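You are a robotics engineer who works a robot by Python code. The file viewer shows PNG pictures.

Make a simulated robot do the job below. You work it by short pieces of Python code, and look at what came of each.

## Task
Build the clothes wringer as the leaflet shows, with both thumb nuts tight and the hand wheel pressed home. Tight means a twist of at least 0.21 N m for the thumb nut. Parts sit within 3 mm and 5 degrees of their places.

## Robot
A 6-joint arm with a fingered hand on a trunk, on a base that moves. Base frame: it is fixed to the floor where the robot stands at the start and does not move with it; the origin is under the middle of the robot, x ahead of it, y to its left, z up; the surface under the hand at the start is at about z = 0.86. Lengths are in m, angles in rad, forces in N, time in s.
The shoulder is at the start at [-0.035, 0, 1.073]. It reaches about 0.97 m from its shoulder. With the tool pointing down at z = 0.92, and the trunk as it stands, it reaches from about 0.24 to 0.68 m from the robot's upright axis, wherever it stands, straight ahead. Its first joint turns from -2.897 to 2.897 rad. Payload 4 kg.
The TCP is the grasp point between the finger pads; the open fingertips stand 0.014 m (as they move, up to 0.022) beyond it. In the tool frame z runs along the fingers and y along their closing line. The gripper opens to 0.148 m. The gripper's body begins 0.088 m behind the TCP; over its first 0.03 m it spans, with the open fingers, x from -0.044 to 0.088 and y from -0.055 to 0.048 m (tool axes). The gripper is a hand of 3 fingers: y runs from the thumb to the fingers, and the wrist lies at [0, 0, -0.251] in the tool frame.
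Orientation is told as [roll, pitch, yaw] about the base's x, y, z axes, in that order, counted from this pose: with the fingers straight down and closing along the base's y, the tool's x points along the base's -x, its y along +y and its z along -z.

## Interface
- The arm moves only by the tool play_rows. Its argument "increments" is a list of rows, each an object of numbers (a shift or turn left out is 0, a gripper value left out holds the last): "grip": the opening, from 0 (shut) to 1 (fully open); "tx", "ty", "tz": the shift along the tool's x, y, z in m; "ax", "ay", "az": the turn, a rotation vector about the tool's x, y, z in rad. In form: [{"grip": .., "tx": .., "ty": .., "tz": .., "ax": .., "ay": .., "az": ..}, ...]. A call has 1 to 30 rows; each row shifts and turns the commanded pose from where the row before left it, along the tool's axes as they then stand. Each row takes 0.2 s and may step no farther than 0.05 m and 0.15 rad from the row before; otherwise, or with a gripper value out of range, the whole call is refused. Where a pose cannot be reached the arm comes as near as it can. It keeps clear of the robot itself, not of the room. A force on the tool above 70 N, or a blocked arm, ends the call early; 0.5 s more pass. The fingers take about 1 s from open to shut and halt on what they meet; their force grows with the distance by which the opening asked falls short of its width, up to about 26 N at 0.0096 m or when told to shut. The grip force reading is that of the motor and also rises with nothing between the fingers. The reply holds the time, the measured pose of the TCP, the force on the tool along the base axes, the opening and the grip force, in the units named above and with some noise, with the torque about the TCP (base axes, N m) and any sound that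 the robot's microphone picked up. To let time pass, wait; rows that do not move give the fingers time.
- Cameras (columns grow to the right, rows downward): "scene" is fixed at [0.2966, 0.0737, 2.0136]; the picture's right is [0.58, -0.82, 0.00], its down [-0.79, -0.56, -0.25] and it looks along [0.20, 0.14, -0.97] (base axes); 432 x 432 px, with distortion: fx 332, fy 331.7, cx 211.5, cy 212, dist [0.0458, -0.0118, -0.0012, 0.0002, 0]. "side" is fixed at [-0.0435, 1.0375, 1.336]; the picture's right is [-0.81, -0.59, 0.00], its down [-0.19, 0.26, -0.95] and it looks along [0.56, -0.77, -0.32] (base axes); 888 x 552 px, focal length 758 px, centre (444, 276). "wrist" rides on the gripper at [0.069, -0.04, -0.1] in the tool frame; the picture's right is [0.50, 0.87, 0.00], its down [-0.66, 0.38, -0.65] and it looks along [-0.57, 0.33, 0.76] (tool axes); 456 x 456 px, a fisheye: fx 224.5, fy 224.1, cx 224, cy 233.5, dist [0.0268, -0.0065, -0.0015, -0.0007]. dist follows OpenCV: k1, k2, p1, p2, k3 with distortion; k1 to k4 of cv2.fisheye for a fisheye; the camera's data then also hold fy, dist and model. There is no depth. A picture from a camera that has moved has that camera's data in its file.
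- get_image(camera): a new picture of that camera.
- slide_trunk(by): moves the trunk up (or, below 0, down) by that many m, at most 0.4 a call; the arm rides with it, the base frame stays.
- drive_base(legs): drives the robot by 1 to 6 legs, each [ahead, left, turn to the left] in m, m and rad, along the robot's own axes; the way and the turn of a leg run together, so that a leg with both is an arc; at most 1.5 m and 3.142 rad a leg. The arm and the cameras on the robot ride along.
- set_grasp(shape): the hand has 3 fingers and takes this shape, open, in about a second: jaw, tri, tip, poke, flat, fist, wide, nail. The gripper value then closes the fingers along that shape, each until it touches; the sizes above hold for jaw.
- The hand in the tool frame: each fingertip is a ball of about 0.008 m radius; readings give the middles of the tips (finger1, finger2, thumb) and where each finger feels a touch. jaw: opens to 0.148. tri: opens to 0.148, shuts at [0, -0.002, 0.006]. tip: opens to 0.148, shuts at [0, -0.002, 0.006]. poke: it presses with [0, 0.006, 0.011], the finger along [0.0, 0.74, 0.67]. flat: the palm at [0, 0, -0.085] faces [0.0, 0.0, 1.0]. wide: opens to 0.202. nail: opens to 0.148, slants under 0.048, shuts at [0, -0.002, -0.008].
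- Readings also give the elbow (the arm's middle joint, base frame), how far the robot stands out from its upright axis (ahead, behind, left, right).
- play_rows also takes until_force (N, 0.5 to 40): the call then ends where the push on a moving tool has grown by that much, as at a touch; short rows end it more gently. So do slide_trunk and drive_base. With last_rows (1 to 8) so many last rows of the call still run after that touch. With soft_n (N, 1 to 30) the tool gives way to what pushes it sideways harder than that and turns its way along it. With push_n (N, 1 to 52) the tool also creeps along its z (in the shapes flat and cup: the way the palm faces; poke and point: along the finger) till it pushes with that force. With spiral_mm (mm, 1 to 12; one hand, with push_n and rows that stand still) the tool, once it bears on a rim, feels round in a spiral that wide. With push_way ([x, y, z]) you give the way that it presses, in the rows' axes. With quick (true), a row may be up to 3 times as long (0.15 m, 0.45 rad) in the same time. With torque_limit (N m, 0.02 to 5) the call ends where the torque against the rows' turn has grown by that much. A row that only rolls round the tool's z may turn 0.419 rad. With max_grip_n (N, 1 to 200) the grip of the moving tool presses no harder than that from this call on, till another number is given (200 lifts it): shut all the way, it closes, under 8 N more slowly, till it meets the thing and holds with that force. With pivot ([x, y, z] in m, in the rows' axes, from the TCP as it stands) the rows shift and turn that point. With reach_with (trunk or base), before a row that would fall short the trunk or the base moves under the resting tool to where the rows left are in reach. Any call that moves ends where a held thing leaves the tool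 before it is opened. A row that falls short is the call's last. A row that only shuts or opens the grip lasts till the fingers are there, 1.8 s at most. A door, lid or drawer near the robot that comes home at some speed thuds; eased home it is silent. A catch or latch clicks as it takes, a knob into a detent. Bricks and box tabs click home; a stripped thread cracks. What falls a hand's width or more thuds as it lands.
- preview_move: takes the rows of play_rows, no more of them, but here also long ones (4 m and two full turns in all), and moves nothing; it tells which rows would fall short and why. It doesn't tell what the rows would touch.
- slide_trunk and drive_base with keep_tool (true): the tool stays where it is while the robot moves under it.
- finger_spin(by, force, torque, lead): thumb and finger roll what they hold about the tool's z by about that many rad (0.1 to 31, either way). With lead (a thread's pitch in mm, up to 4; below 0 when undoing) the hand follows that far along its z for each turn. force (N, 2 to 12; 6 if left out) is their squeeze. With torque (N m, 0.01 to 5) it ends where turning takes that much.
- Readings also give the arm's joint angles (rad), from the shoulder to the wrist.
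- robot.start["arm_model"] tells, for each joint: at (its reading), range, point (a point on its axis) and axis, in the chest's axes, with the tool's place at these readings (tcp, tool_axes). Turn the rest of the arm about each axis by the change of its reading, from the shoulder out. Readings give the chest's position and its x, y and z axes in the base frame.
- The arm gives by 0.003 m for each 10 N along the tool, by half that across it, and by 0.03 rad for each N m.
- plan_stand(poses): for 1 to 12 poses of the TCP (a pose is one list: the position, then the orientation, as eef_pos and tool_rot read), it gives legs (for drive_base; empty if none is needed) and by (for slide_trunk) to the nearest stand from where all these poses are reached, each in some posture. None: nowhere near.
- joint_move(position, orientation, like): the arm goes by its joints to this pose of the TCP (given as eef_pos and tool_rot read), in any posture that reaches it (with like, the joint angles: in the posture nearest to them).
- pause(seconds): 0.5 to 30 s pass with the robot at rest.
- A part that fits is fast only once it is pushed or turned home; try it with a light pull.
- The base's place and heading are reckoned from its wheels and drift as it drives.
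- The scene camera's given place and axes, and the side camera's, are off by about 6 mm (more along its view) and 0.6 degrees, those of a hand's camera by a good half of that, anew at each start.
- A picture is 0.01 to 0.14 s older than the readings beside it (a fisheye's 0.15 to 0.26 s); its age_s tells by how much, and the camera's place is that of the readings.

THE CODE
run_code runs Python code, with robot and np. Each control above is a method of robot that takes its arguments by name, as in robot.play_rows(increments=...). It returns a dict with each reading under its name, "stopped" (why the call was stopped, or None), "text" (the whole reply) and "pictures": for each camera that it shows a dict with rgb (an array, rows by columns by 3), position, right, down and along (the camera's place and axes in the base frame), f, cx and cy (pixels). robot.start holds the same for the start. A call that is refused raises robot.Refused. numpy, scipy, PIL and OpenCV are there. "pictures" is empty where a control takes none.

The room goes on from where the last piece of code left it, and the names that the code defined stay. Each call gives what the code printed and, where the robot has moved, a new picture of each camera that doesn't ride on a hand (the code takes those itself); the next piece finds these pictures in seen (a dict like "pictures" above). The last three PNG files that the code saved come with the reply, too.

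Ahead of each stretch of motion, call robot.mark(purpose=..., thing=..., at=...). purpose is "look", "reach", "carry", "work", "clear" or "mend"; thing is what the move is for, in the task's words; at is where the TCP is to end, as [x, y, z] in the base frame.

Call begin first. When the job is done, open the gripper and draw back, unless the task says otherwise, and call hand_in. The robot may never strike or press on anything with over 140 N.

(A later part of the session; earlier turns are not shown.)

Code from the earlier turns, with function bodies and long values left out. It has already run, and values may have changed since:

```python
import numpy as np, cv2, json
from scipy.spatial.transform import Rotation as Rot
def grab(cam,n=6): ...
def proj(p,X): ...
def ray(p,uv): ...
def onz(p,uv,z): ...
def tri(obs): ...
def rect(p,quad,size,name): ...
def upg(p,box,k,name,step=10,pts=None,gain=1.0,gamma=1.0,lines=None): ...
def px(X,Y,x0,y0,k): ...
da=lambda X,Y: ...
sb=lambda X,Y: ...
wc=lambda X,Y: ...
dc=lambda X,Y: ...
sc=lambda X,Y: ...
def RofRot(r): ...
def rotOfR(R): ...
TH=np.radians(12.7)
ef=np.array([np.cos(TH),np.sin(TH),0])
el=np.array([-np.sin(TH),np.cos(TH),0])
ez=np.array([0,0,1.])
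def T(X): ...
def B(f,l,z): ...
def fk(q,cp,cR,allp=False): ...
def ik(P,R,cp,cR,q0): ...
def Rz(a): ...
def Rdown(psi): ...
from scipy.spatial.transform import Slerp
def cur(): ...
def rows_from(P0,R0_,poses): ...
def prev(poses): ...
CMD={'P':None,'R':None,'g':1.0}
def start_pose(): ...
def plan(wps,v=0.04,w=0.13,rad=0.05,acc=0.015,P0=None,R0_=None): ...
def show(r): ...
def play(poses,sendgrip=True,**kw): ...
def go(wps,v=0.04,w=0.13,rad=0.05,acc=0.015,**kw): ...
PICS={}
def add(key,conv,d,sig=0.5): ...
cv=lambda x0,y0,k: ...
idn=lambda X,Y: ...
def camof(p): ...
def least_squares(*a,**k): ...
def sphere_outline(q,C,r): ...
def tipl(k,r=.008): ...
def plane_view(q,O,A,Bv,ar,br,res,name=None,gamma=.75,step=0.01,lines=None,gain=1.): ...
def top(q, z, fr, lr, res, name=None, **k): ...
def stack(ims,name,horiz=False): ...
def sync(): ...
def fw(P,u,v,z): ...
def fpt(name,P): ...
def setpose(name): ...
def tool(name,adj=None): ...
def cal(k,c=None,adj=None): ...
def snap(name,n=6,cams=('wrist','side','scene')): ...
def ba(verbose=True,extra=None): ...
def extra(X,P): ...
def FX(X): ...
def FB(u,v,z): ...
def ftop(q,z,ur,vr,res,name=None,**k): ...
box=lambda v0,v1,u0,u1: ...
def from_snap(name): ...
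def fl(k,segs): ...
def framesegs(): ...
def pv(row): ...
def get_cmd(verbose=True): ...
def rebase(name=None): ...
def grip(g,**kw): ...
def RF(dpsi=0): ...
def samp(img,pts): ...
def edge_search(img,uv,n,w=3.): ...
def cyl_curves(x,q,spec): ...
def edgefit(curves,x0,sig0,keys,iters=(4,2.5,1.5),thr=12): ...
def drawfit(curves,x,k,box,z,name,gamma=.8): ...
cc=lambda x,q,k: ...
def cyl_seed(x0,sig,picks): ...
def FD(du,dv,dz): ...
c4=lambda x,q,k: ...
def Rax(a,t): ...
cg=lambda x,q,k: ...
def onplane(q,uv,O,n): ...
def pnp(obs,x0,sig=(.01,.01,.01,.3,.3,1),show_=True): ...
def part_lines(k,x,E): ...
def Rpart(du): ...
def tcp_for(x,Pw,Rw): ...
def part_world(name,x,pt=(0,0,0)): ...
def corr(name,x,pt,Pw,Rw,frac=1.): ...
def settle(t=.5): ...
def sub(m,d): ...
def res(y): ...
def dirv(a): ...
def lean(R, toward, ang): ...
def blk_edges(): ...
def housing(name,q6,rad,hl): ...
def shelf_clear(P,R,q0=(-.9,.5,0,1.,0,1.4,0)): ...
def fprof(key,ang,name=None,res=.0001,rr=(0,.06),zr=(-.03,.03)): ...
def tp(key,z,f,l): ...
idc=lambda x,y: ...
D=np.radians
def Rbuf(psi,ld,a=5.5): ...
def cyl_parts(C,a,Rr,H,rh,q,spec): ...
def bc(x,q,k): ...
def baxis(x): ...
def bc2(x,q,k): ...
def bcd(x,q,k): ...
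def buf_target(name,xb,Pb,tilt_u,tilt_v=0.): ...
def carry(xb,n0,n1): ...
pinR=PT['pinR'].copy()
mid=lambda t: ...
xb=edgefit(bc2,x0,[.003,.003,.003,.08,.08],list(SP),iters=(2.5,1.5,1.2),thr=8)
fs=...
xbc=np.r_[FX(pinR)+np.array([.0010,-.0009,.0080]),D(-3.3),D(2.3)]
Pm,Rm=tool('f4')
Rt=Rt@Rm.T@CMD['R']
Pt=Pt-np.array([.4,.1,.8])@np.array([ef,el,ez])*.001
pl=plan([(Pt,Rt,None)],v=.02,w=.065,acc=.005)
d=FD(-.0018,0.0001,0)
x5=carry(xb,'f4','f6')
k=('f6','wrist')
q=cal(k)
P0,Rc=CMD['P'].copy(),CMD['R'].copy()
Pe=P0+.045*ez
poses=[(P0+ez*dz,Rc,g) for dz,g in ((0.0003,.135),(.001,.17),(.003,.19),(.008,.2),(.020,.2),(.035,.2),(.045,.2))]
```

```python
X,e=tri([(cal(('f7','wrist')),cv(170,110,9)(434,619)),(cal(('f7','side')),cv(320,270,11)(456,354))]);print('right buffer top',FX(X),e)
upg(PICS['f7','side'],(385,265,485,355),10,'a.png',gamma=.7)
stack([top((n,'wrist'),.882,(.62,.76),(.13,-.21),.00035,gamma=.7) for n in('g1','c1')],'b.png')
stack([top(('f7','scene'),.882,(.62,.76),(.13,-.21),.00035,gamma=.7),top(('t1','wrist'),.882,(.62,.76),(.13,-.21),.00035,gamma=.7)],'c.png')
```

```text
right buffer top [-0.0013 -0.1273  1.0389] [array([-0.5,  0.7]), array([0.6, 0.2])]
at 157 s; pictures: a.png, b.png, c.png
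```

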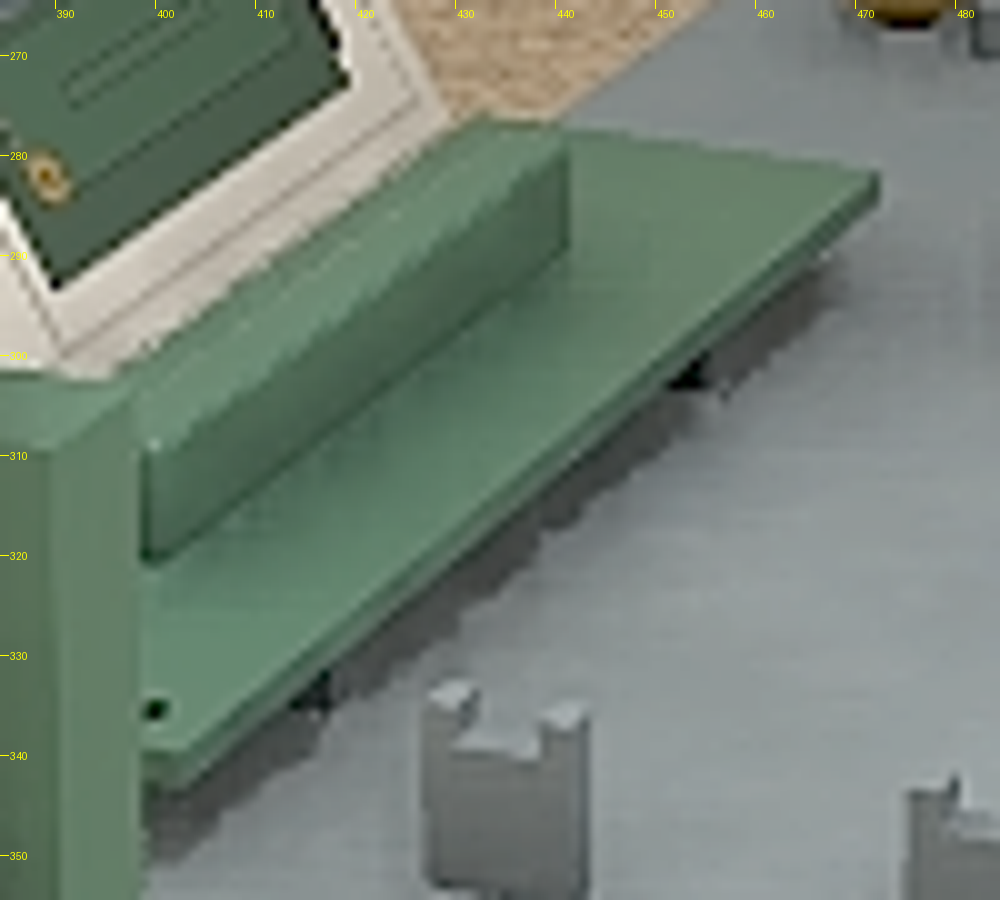

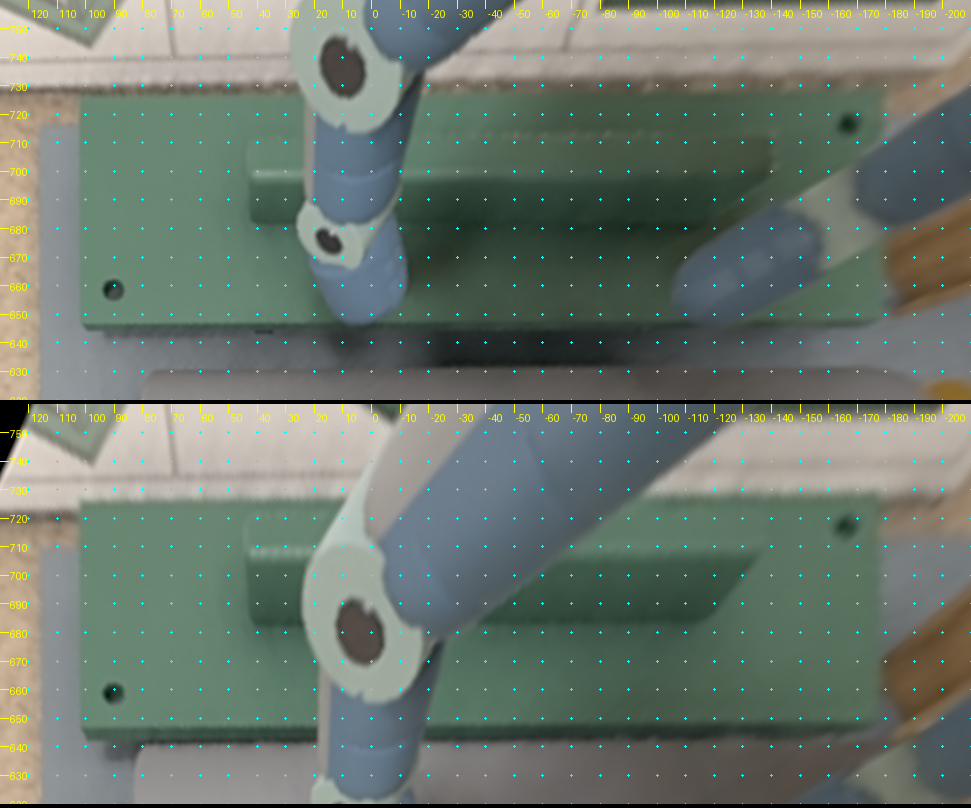

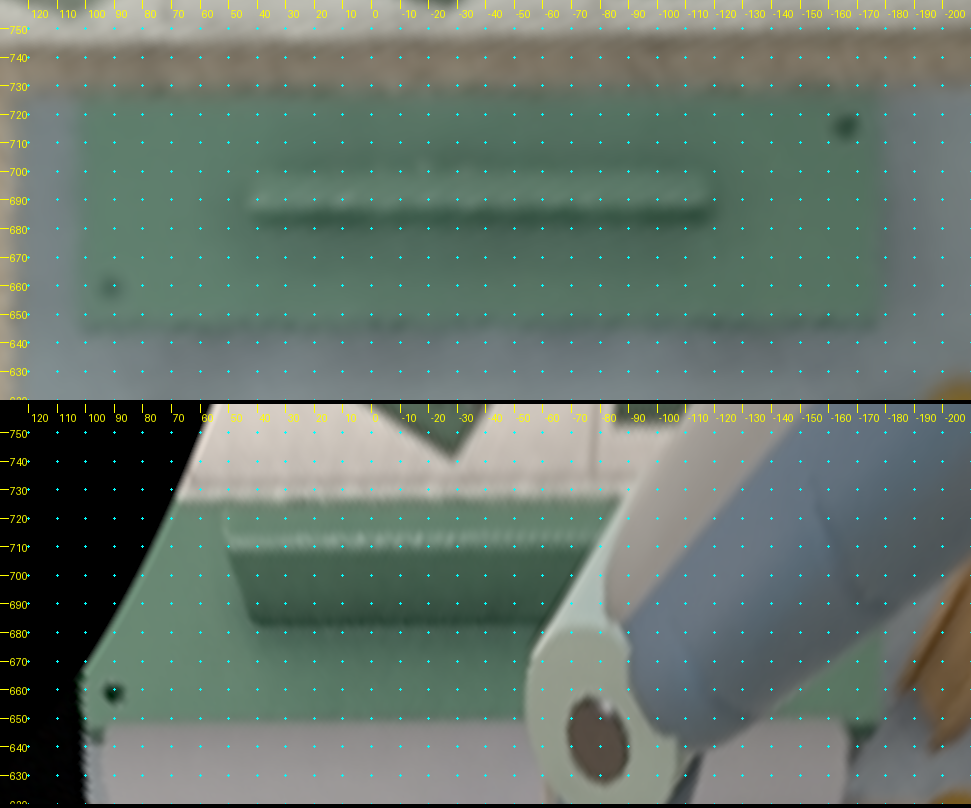

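```python
c_=cv(385,265,10)
for nm,xy in (('ridge RF top',(567,146)),('ridge RF bottom',(567,252)),('ridge LF top',(155,452)),('ridge LF bot',(157,563))):
    print(nm,T(onplane(cal(('f7','side')),c_(*xy),B(.6822,0,0),ef)))
for nm,xy in (('RF top',(879,175)),('RF bot',(879,203)),('LF top',(182,752)),('LF bot',(182,790))):
    print(nm,T(onplane(cal(('f7','side')),c_(*xy),B(.6475,0,0),ef)))
q=cal(('e4','wrist'));P,R=q['tcp'],q['R']
pts=[]
for psi,off in ((-90,-.005),(-30,.005)):
    Rt=Rdown(D(psi))
    for hv in ((-.028,.1278),(.028,-.1278)):
        X=(hv[0]+off)*ef+hv[1]*el-.0235*ez
        uv=proj(q,P+R@(Rt.T@X))[0];print(psi,hv,uv.round());pts.append(uv)
upg(PICS['e4','wrist'],(0,0,456,456),2,'a.png',step=50,pts=pts)
```

```text
ridge RF top [ 0.6822 -0.117   0.9019]
ridge RF bottom [ 0.6822 -0.1169  0.8824]
ridge LF top [0.6822 0.0405 0.9012]
ridge LF bot [0.6822 0.0406 0.8826]
RF top [ 0.6475 -0.1765  0.8824]
RF bot [ 0.6475 -0.1767  0.877 ]
LF top [0.6475 0.1007 0.8806]
LF bot [0.6475 0.101  0.8746]
-90 (-0.028, 0.1278) [294.  -2.]
-90 (0.028, -0.1278) [182. 301.]
-30 (-0.028, 0.1278) [394. 183.]
-30 (0.028, -0.1278) [ 78. 239.]
at 157 s; pictures: a.png
```

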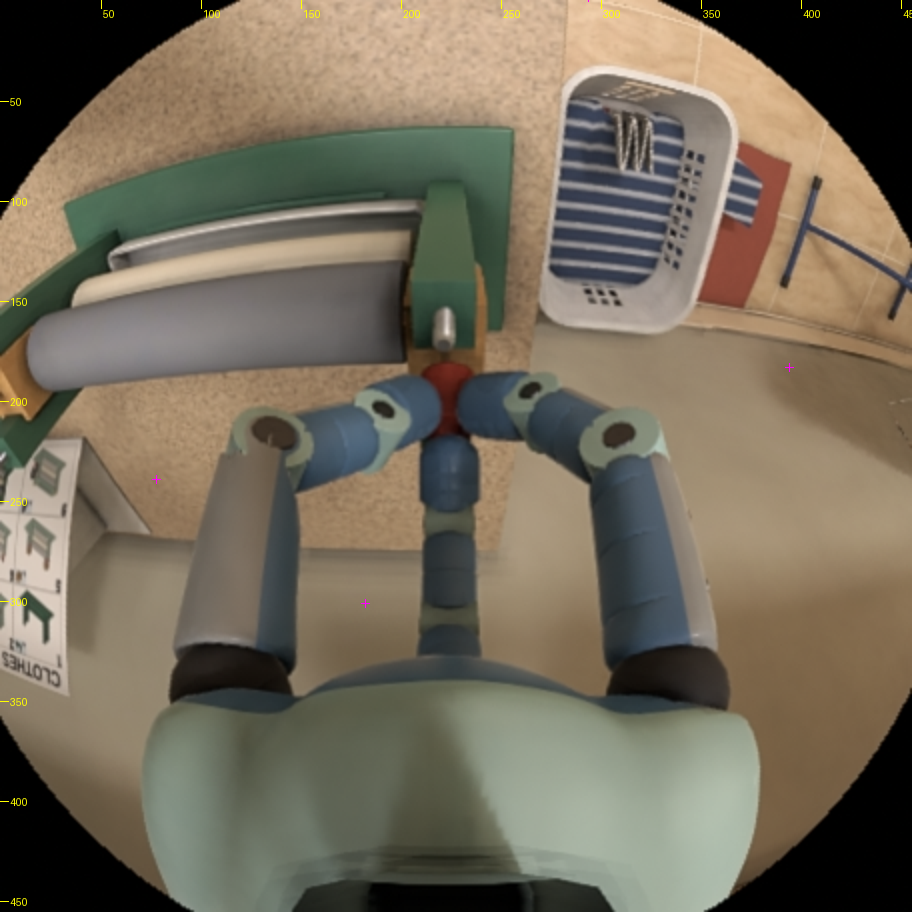

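```python
Rb=Rdown(D(-29.7))
Pg=B(.6832,-.0378,.9095)
P0,R0c=CMD['P'],CMD['R']
mid=lambda t:Slerp([0,1],Rot.from_matrix([R0c,Rb]))(t).as_matrix()
wps=[(B(.58,.26,1.105),mid(.2),.22),(B(.678,-.02,.995),mid(.97),.28),(Pg+.035*ez,Rb,.28),(Pg,Rb,.28)]
pl=plan(wps,v=.045,acc=.008);print(len(pl),[T(p[0]).round(3) for p in pl[-6:]])
robot.mark(purpose='reach',thing='top bar',at=[float(x) for x in Pg])
play(pl);settle();snap('h1');rebase('h1')
upg(PICS['h1','wrist'],(0,60,456,340),2,'a.png',step=50,gamma=.7)
top(('h1','wrist'),.882,(.62,.76),(.13,-.21),.00035,gamma=.7).save('b.png')
upg(PICS['h1','side'],(385,255,485,345),10,'c.png',gamma=.7)
```

```text
17 [array([ 0.674, -0.01 ,  0.997]), array([ 0.68 , -0.028,  0.971]), array([ 0.683, -0.036,  0.946]), array([ 0.683, -0.038,  0.926]), array([ 0.683, -0.038,  0.914]), array([ 0.683, -0.038,  0.91 ])]
t 160.9 stopped None TCP(flz) [ 0.6822 -0.0364  0.9089] rot [  0.06   0.06 -29.49] F(flz) [ 0.7  0.2 -0.2] M [0.036 0.023 0.   ]
   opening: 0.0407 | grasp_force: 0.1 | fingertips: [[0.0253, 0.0145, 0.0054], [-0.0242, 0.015, 0.0059], [0.0001, -0.0277, 0.0059]] | joint angles: [0.232, 0.466, 0.0, 1.639, 0.051, 0.873, -1.349] | joints allow a turn about the tool's z of: [4.363, -1.571] | trunk [-0.225, 0.092]
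t 161.4 stopped None TCP(flz) [ 0.6821 -0.0362  0.9091] rot [  0.06   0.06 -29.49] F(flz) [ 1.2 -0.2  0.1] M [ 0.01  -0.002  0.   ]
   mean force: [0.13, -0.24, 0.16] | opening: 0.0407 | grasp_force: 0.1 | fingertips: [[0.0253, 0.0145, 0.0054], [-0.0242, 0.015, 0.0059], [0.0001, -0.0277, 0.0059]] | joint angles: [0.232, 0.464, 0.0, 1.639, 0.051, 0.873, -1.349] | trunk [-0.225, 0.092]
h1 pose [ 0.6828 -0.0362  0.9089] [  0.05  -0.03 -29.5 ]
cmd [ 0.6832 -0.0378  0.909 ] [  0.    -0.02 -29.73] fit 0.0007
  measured-commanded [-0.4  1.6 -0.1] [ 0.04 -0.03  0.23]
at 161 s; pictures: scene, side, a.png, b.png, c.png
```

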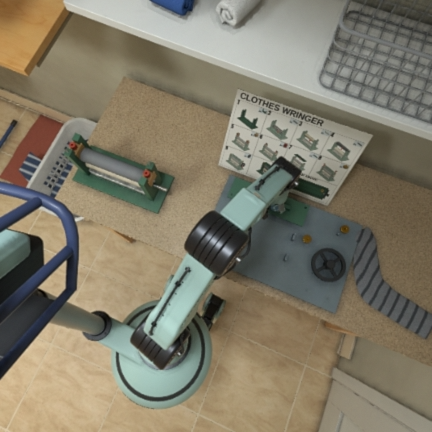

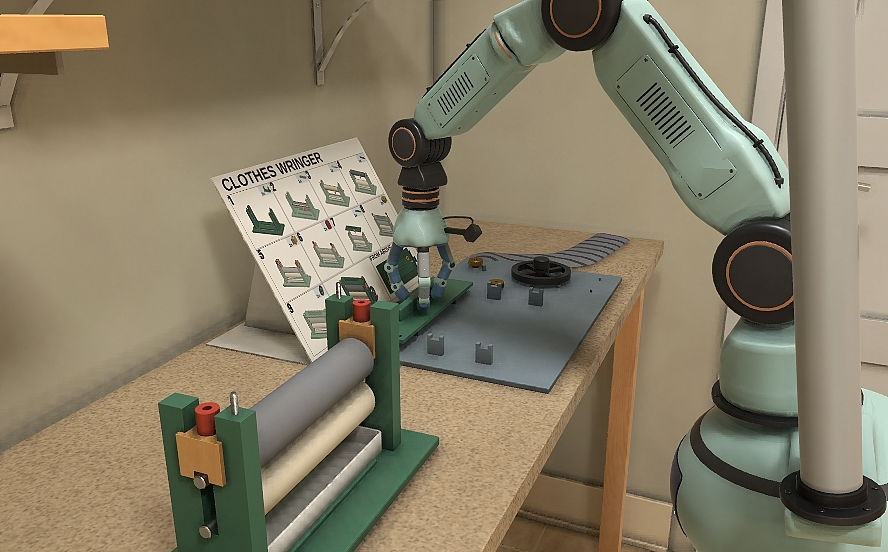

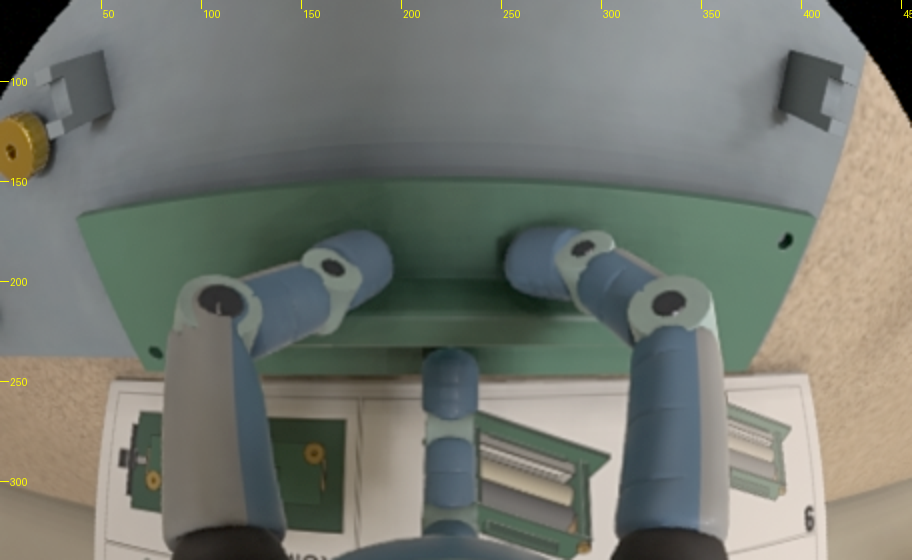

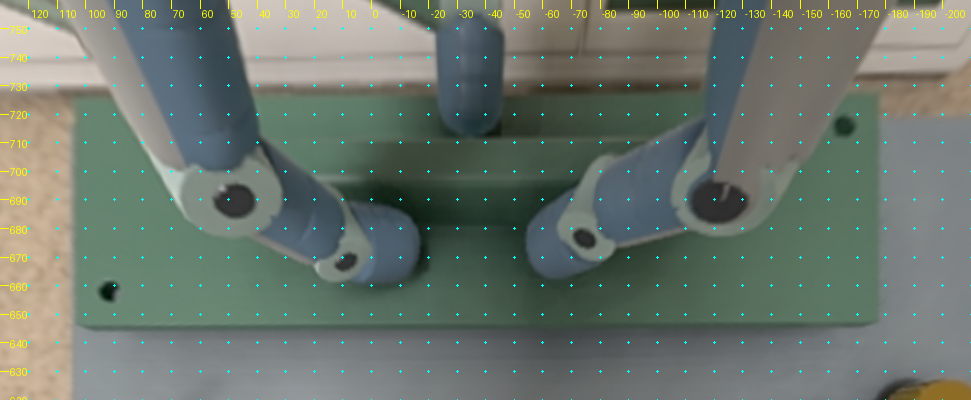

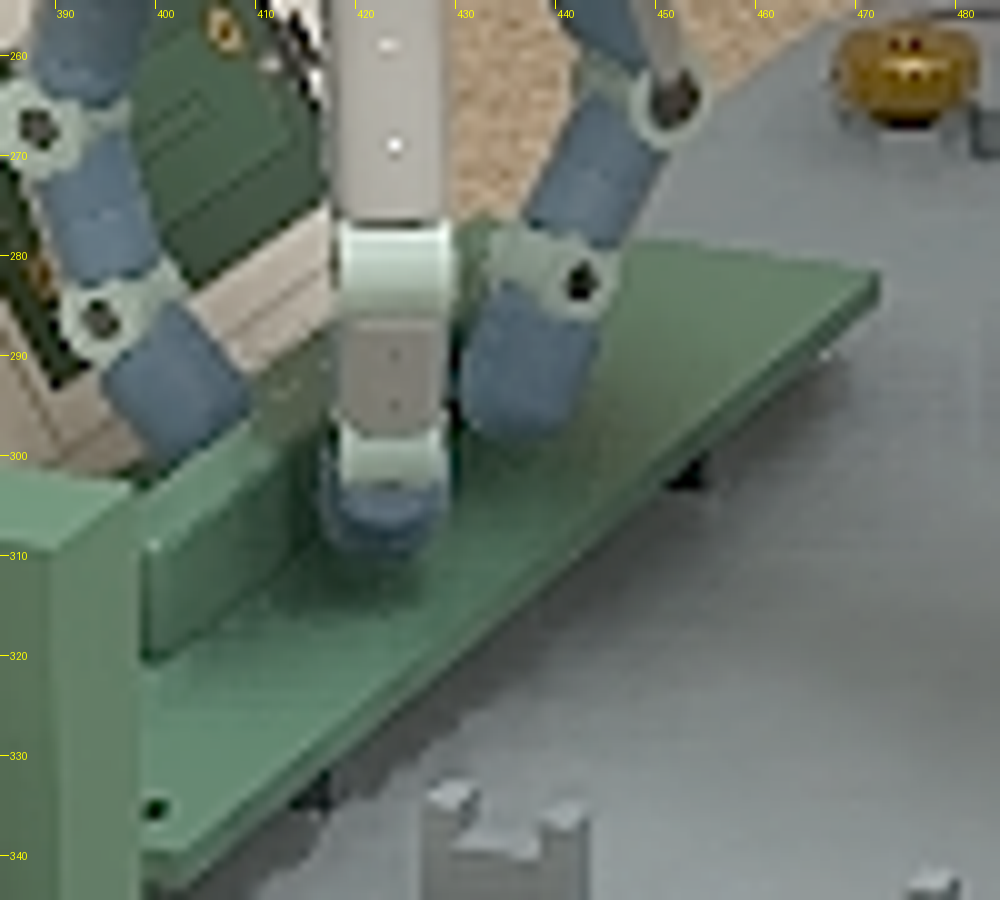

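```python
r=grip(0.,max_grip_n=18);settle();snap('h2');rebase('h2')
upg(PICS['h2','wrist'],(0,60,456,340),2,'a.png',step=50,gamma=.7)
top(('h2','wrist'),.882,(.62,.76),(.13,-.21),.00035,gamma=.7).save('b.png')
upg(PICS['h2','side'],(385,255,485,345),10,'c.png',gamma=.7)
```

```text
t 162.7 stopped None TCP(flz) [ 0.6816 -0.0366  0.9094] rot [  0.06   0.06 -29.54] F(flz) [-0.9 -1.3  1.1] M [-0.017  0.014 -0.03 ]
   mean force: [-0.51, -0.38, 0.21] | opening: 0.0145 | grasp_force: 3.0 | fingertips: [[0.0162, 0.0092, 0.0061], [-0.0168, 0.0105, 0.007], [0.0002, -0.0138, 0.0071]] | touch: [-, [-0.0101, 0.0073, 0.0069], [-0.0043, -0.0119, 0.0066]] | joint angles: [0.232, 0.464, 0.0, 1.639, 0.051, 0.873, -1.349] | joints allow a turn about the tool's z of: [4.363, -1.571] | trunk [-0.225, 0.092]
t 163.2 stopped None TCP(flz) [ 0.6825 -0.0365  0.9083] rot [  0.17   0.06 -29.54] F(flz) [ 0.3 -0.8  0. ] M [-0.002 -0.102 -0.09 ]
   mean force: [-0.88, -0.93, 0.5] | opening: 0.0141 | grasp_force: 17.8 | fingertips: [[0.0068, 0.0014, 0.0], [-0.016, 0.0107, 0.0059], [0.0003, -0.0091, 0.0036]] | touch: [[0.0015, 0.0016, 0.001], [-0.011, 0.0094, 0.006], [-0.003, -0.007, 0.0039]] | joint angles: [0.232, 0.466, 0.0, 1.639, 0.052, 0.871, -1.349] | trunk [-0.225, 0.092]
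h2 pose [ 0.6831 -0.0364  0.9087] [  0.14  -0.   -29.61]
cmd [ 0.6832 -0.0376  0.9091] [  0.    -0.02 -29.72] fit 0.0009
  measured-commanded [-0.1  1.1 -0.4] [ 0.13 -0.06  0.11]
at 163 s; pictures: scene, side, a.png, b.png, c.png
```

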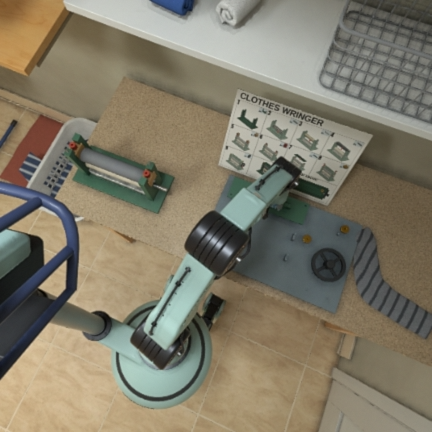

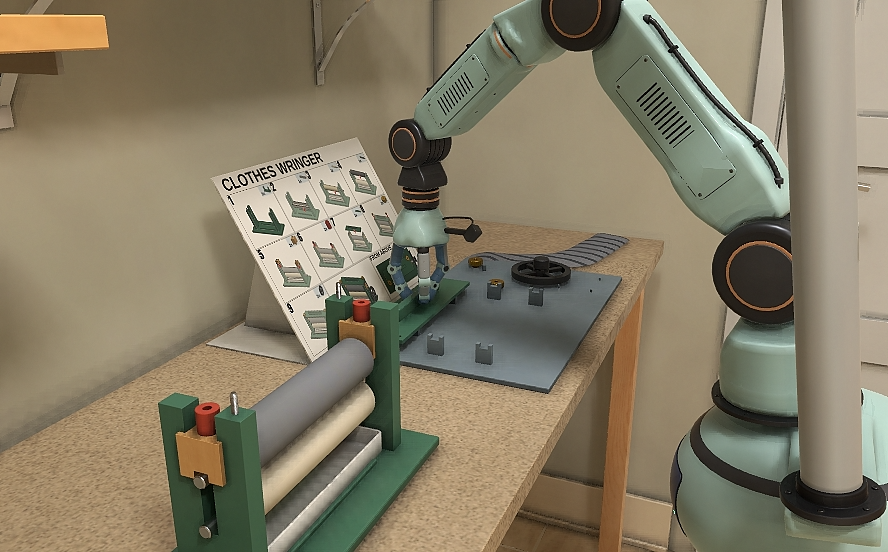

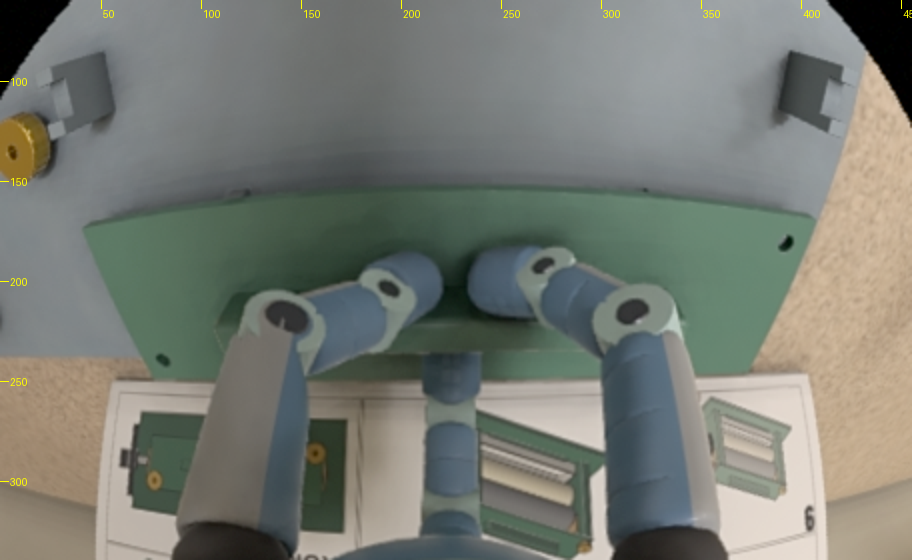

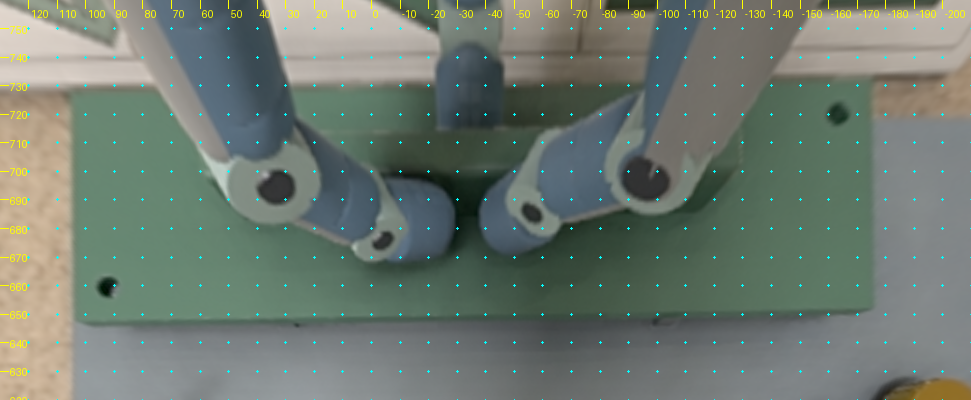

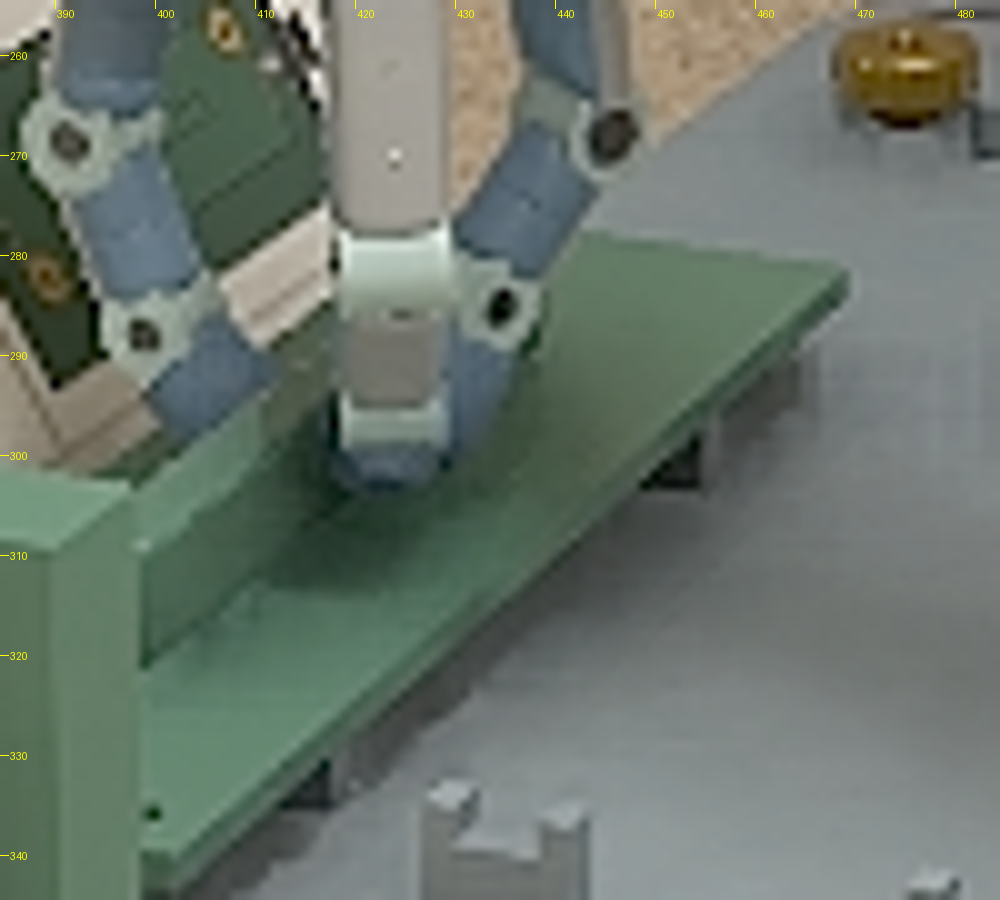

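```python
Pplace=FB(-.007,0,1.0393+.0057+.0267)
robot.mark(purpose='carry',thing='top bar',at=[float(x) for x in Pplace])
P0,R0c=CMD['P'].copy(),CMD['R'].copy()
go([(P0+.035*ez-.002*ef,R0c,None)],v=.012,acc=.005);settle();snap('h3');rebase('h3')
upg(PICS['h3','wrist'],(0,60,456,340),2,'a.png',step=50,gamma=.7)
upg(PICS['h3','side'],(375,235,485,345),9,'c.png',gamma=.7)
```

```text
t 164.7 stopped None TCP(flz) [ 0.6822 -0.0375  0.9429] rot [  0.06   0.06 -29.49] F(flz) [-0.5 -0.5 -4. ] M [ 0.022  0.005 -0.02 ]
   opening: 0.0129 | grasp_force: 17.6 | fingertips: [[0.005, 0.0029, 0.001], [-0.0175, 0.0112, 0.0075], [-0.0002, -0.0085, 0.0041]] | touch: [-, [-0.013, 0.0081, 0.0066], [-0.0027, -0.0052, 0.004]] | joint angles: [0.236, 0.414, 0.0, 1.616, 0.049, 0.948, -1.347] | joints allow a turn about the tool's z of: [4.363, -1.571] | trunk [-0.225, 0.092]
t 165.2 stopped None TCP(flz) [ 0.6823 -0.0375  0.9428] rot [  0.06   0.06 -29.49] F(flz) [ 0.2 -0.5 -5.8] M [-0.062  0.045 -0.01 ]
   mean force: [0.06, -0.22, -4.41] | opening: 0.0128 | grasp_force: 17.8 | fingertips: [[0.0068, -0.0004, 0.0011], [-0.0145, 0.011, 0.0062], [-0.0002, -0.0085, 0.0041]] | touch: [-, [-0.0106, 0.0093, 0.0058], [-0.0011, -0.0044, 0.0043]] | joint angles: [0.236, 0.414, 0.0, 1.616, 0.049, 0.948, -1.347] | trunk [-0.225, 0.092]
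h3 pose [ 0.6825 -0.0368  0.9432] [ -0.01   0.04 -29.46]
cmd [ 0.6811 -0.037   0.9444] [  0.    -0.02 -29.71] fit 0.0008
  measured-commanded [ 1.4  0.2 -1.2] [0.02 0.06 0.26]
at 165 s; pictures: scene, side, a.png, c.png
```

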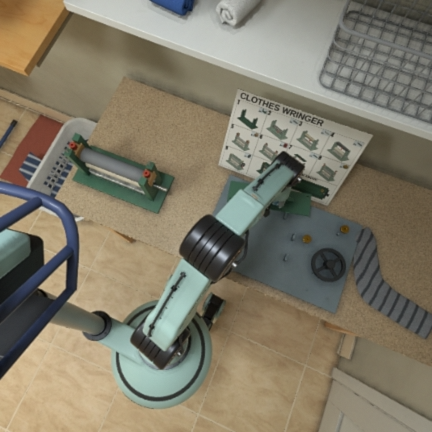

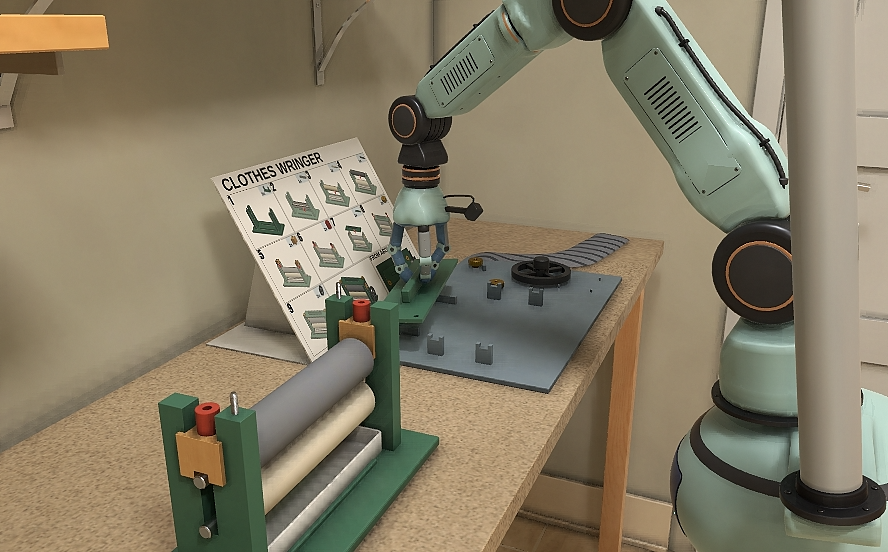

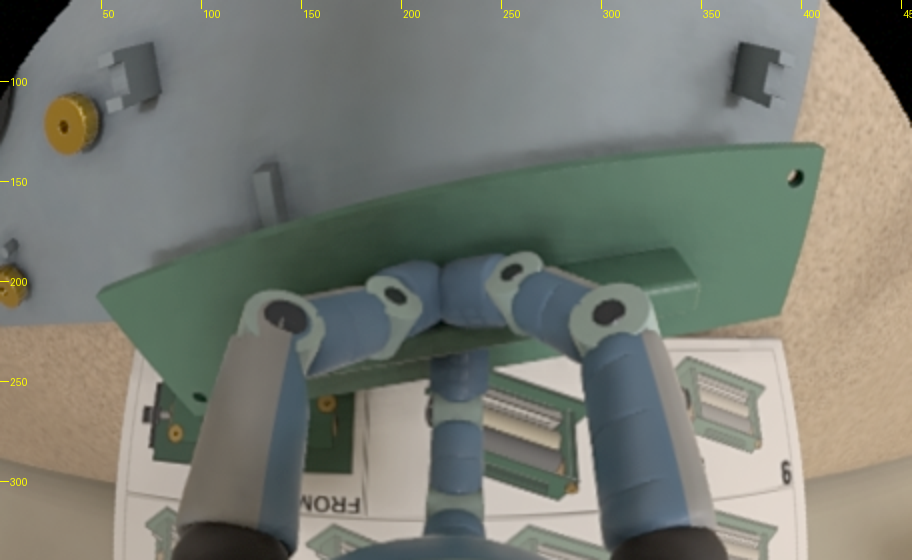

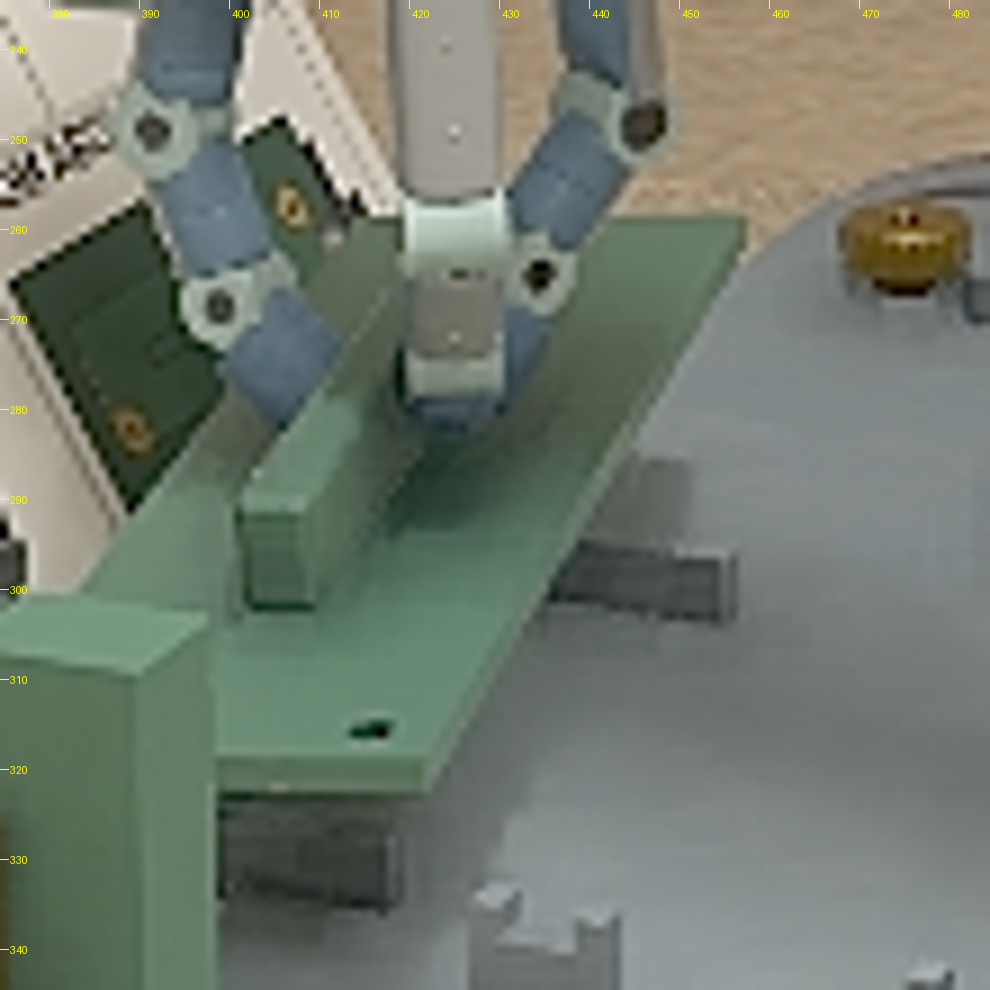

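```python
upg(PICS['h3','wrist'],(320,115,430,230),9,'a.png',gamma=.7)
upg(PICS['h3','wrist'],(35,180,135,280),9,'b.png',gamma=.7)
upg(PICS['h3','wrist'],(165,165,295,265),8,'c.png',gamma=.6)
```

```text
at 165 s; pictures: a.png, b.png, c.png
```

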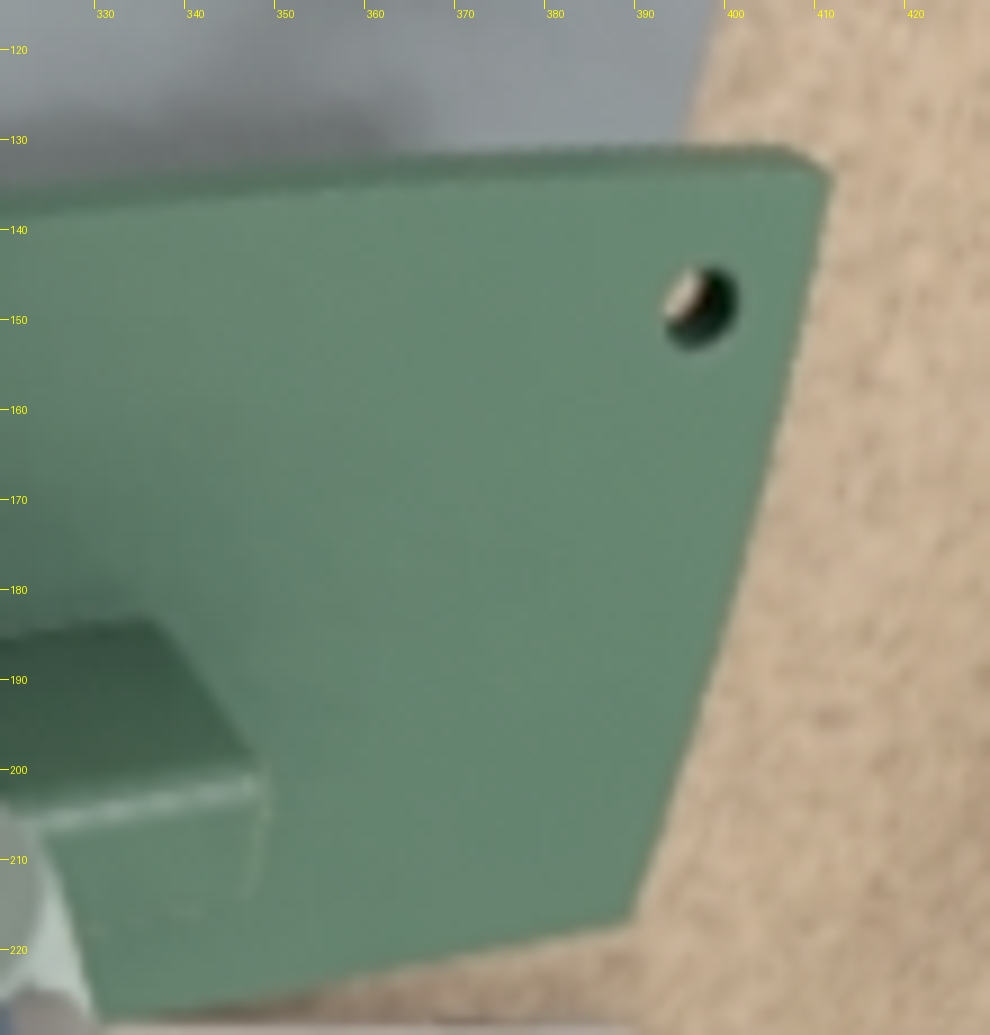

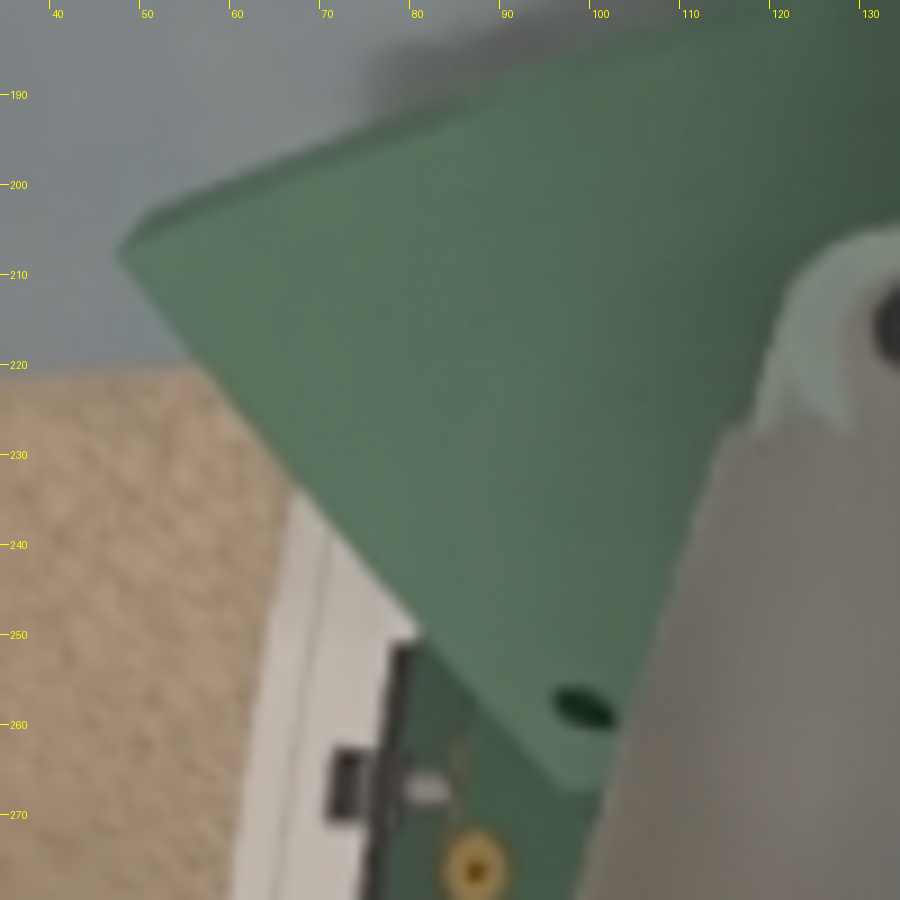

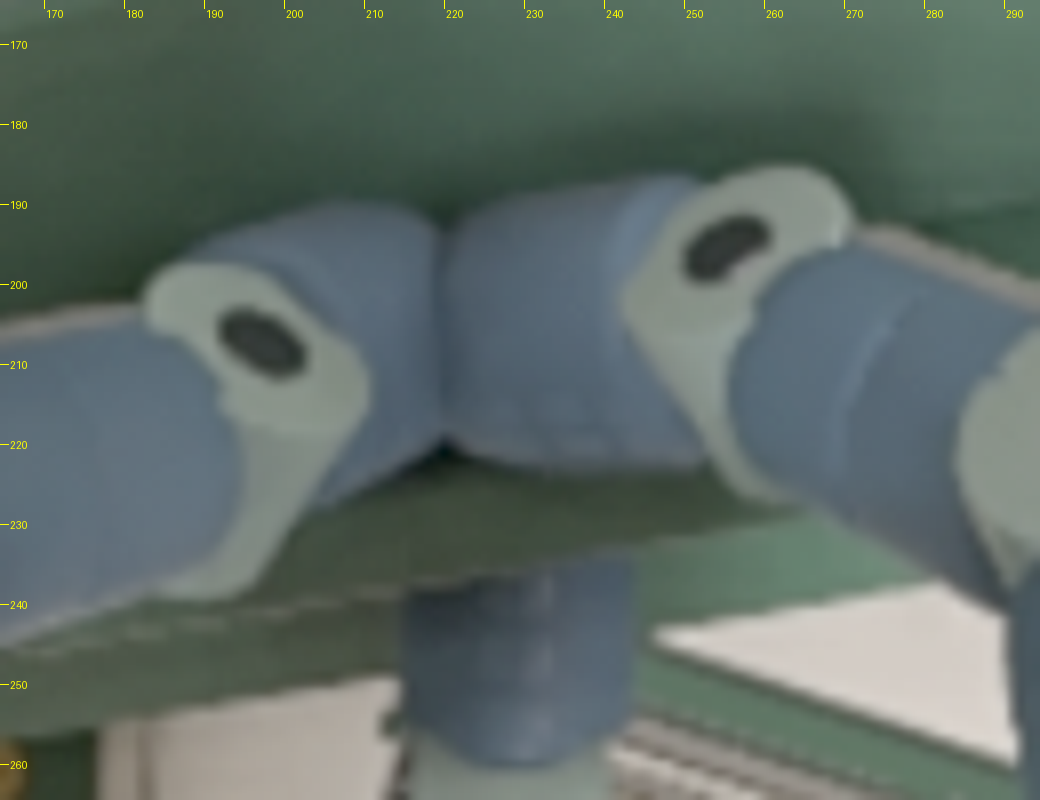

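```python
def bar_edges():
    E=[];t=np.linspace(0,1,14)[:,None]
    seg=lambda a,b:E.append((np.array(a)*(1-t)+np.array(b)*t)/1000)
    w,L=40,140.3
    c=[(-w,L,0),(w,L,0),(w,-L,0),(-w,-L,0)]
    for i in range(4): seg(c[i],c[(i+1)%4])
    seg((-w,L,-5.7),(-w,-L,-5.7));seg((-w,L,-5.7),(w,L,-5.7))
    c=[(-6,78.8,19.5),(6,78.8,19.5),(6,-78.8,19.5),(-6,-78.8,19.5)]
    for i in range(4): seg(c[i],c[(i+1)%4])
    seg((-6,78.8,0),(-6,-78.8,0))
    a=np.linspace(0,2*np.pi,20)[:,None]
    for h in((-28.1,127.8,0),(28.1,-127.8,0)): E.append((np.array(h)+3.7*np.hstack([np.cos(a),np.sin(a),0*a]))/1000)
    return E
Rtab=np.stack([ef,el,ez],1)
def xinit(name,Pw,Rw):
    P,R=tool(name);return np.r_[R.T@(Pw-P),Rot.from_matrix(R.T@Rw).as_euler('xyz')]
obs=[(('h3','wrist'),cv(320,115,9),{(-28.1,127.8,0):(701,308),(-40,140.3,0):(834,176),(40,140.3,0):(633,921),(-6,78.8,19.5):(264,786)}),
     (('h3','wrist'),cv(35,180,9),{(28.1,-127.8,0):(585,708),(-40,-140.3,0):(116,255),(40,-140.3,0):(563,790)}),
     (('h3','side'),cv(375,235,9),{(-28.1,127.8,0):(372,729),(-40,140.3,0):(429,757),(-40,-140.3,0):(745,219),(-6,78.8,19.5):(303,511),(6,78.8,19.5):(240,511)})]
x0=xinit('h3',B(.690,-.037,.917),Rz(D(12))@Rtab)
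xB=pnp(obs,x0,sig=(.01,.01,.01,.3,.3,.3))
def barrep(name,x):
    Pw,Rw=part_world(name,x);print('bar centre',T(Pw),'roll(about l),pitch(about f),yaw',np.degrees(Rot.from_matrix(Rtab.T@Rw).as_euler('xyz'))[[1,0,2]].round(2),'holes',FX(part_world(name,x,(-.0281,.1278,0))[0])*1000,FX(part_world(name,x,(.0281,-.1278,0))[0])*1000)
barrep('h3',xB)
settle(1.0);snap('h4')
upg(PICS['h4','wrist'],(20,110,436,290),3,'a.png',step=50,gamma=.7,lines=part_lines(('h4','wrist'),xB,bar_edges()))
```

```text
pos [-3.1  5.4 26.5] deg [178.8  -4.  138.1] sd [0.3 0.3 0.3] [0.2 0.5 0.1] 
 res [-0.1  0.4  0.3 -0.3 -0.4  0.4 -0.2 -2.8  0.5  0.2 -0.4 -0.5  0.3  0.
  0.2 -0.2 -0.2  0.  -0.5 -0.6  0.1 -0.1 -0.5 -0.1]
bar centre [ 0.6878 -0.0336  0.9167] roll(about l),pitch(about f),yaw [ 4.08 -1.15 12.46] holes [  57.7724 -393.5425  916.1004] [ 163.2027 -633.069   917.2329]
t 166.2 stopped None TCP(flz) [ 0.6823 -0.0375  0.9428] rot [  0.06   0.06 -29.49] F(flz) [ 0.3  0.3 -5.3] M [-0.005  0.022 -0.01 ]
   mean force: [-0.12, -0.01, -4.8] | opening: 0.0124 | grasp_force: 18.0 | fingertips: [[0.0068, -0.0004, 0.0011], [-0.0152, 0.0114, 0.0056], [-0.0002, -0.0085, 0.0041]] | touch: [-, [-0.0109, 0.0088, 0.0051], [-0.0013, -0.0044, 0.0037]] | joint angles: [0.236, 0.414, 0.0, 1.616, 0.049, 0.948, -1.347] | trunk [-0.225, 0.092]
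h4 pose [ 0.6825 -0.0368  0.9432] [ -0.     0.04 -29.46]
at 166 s; pictures: scene, side, a.png
```

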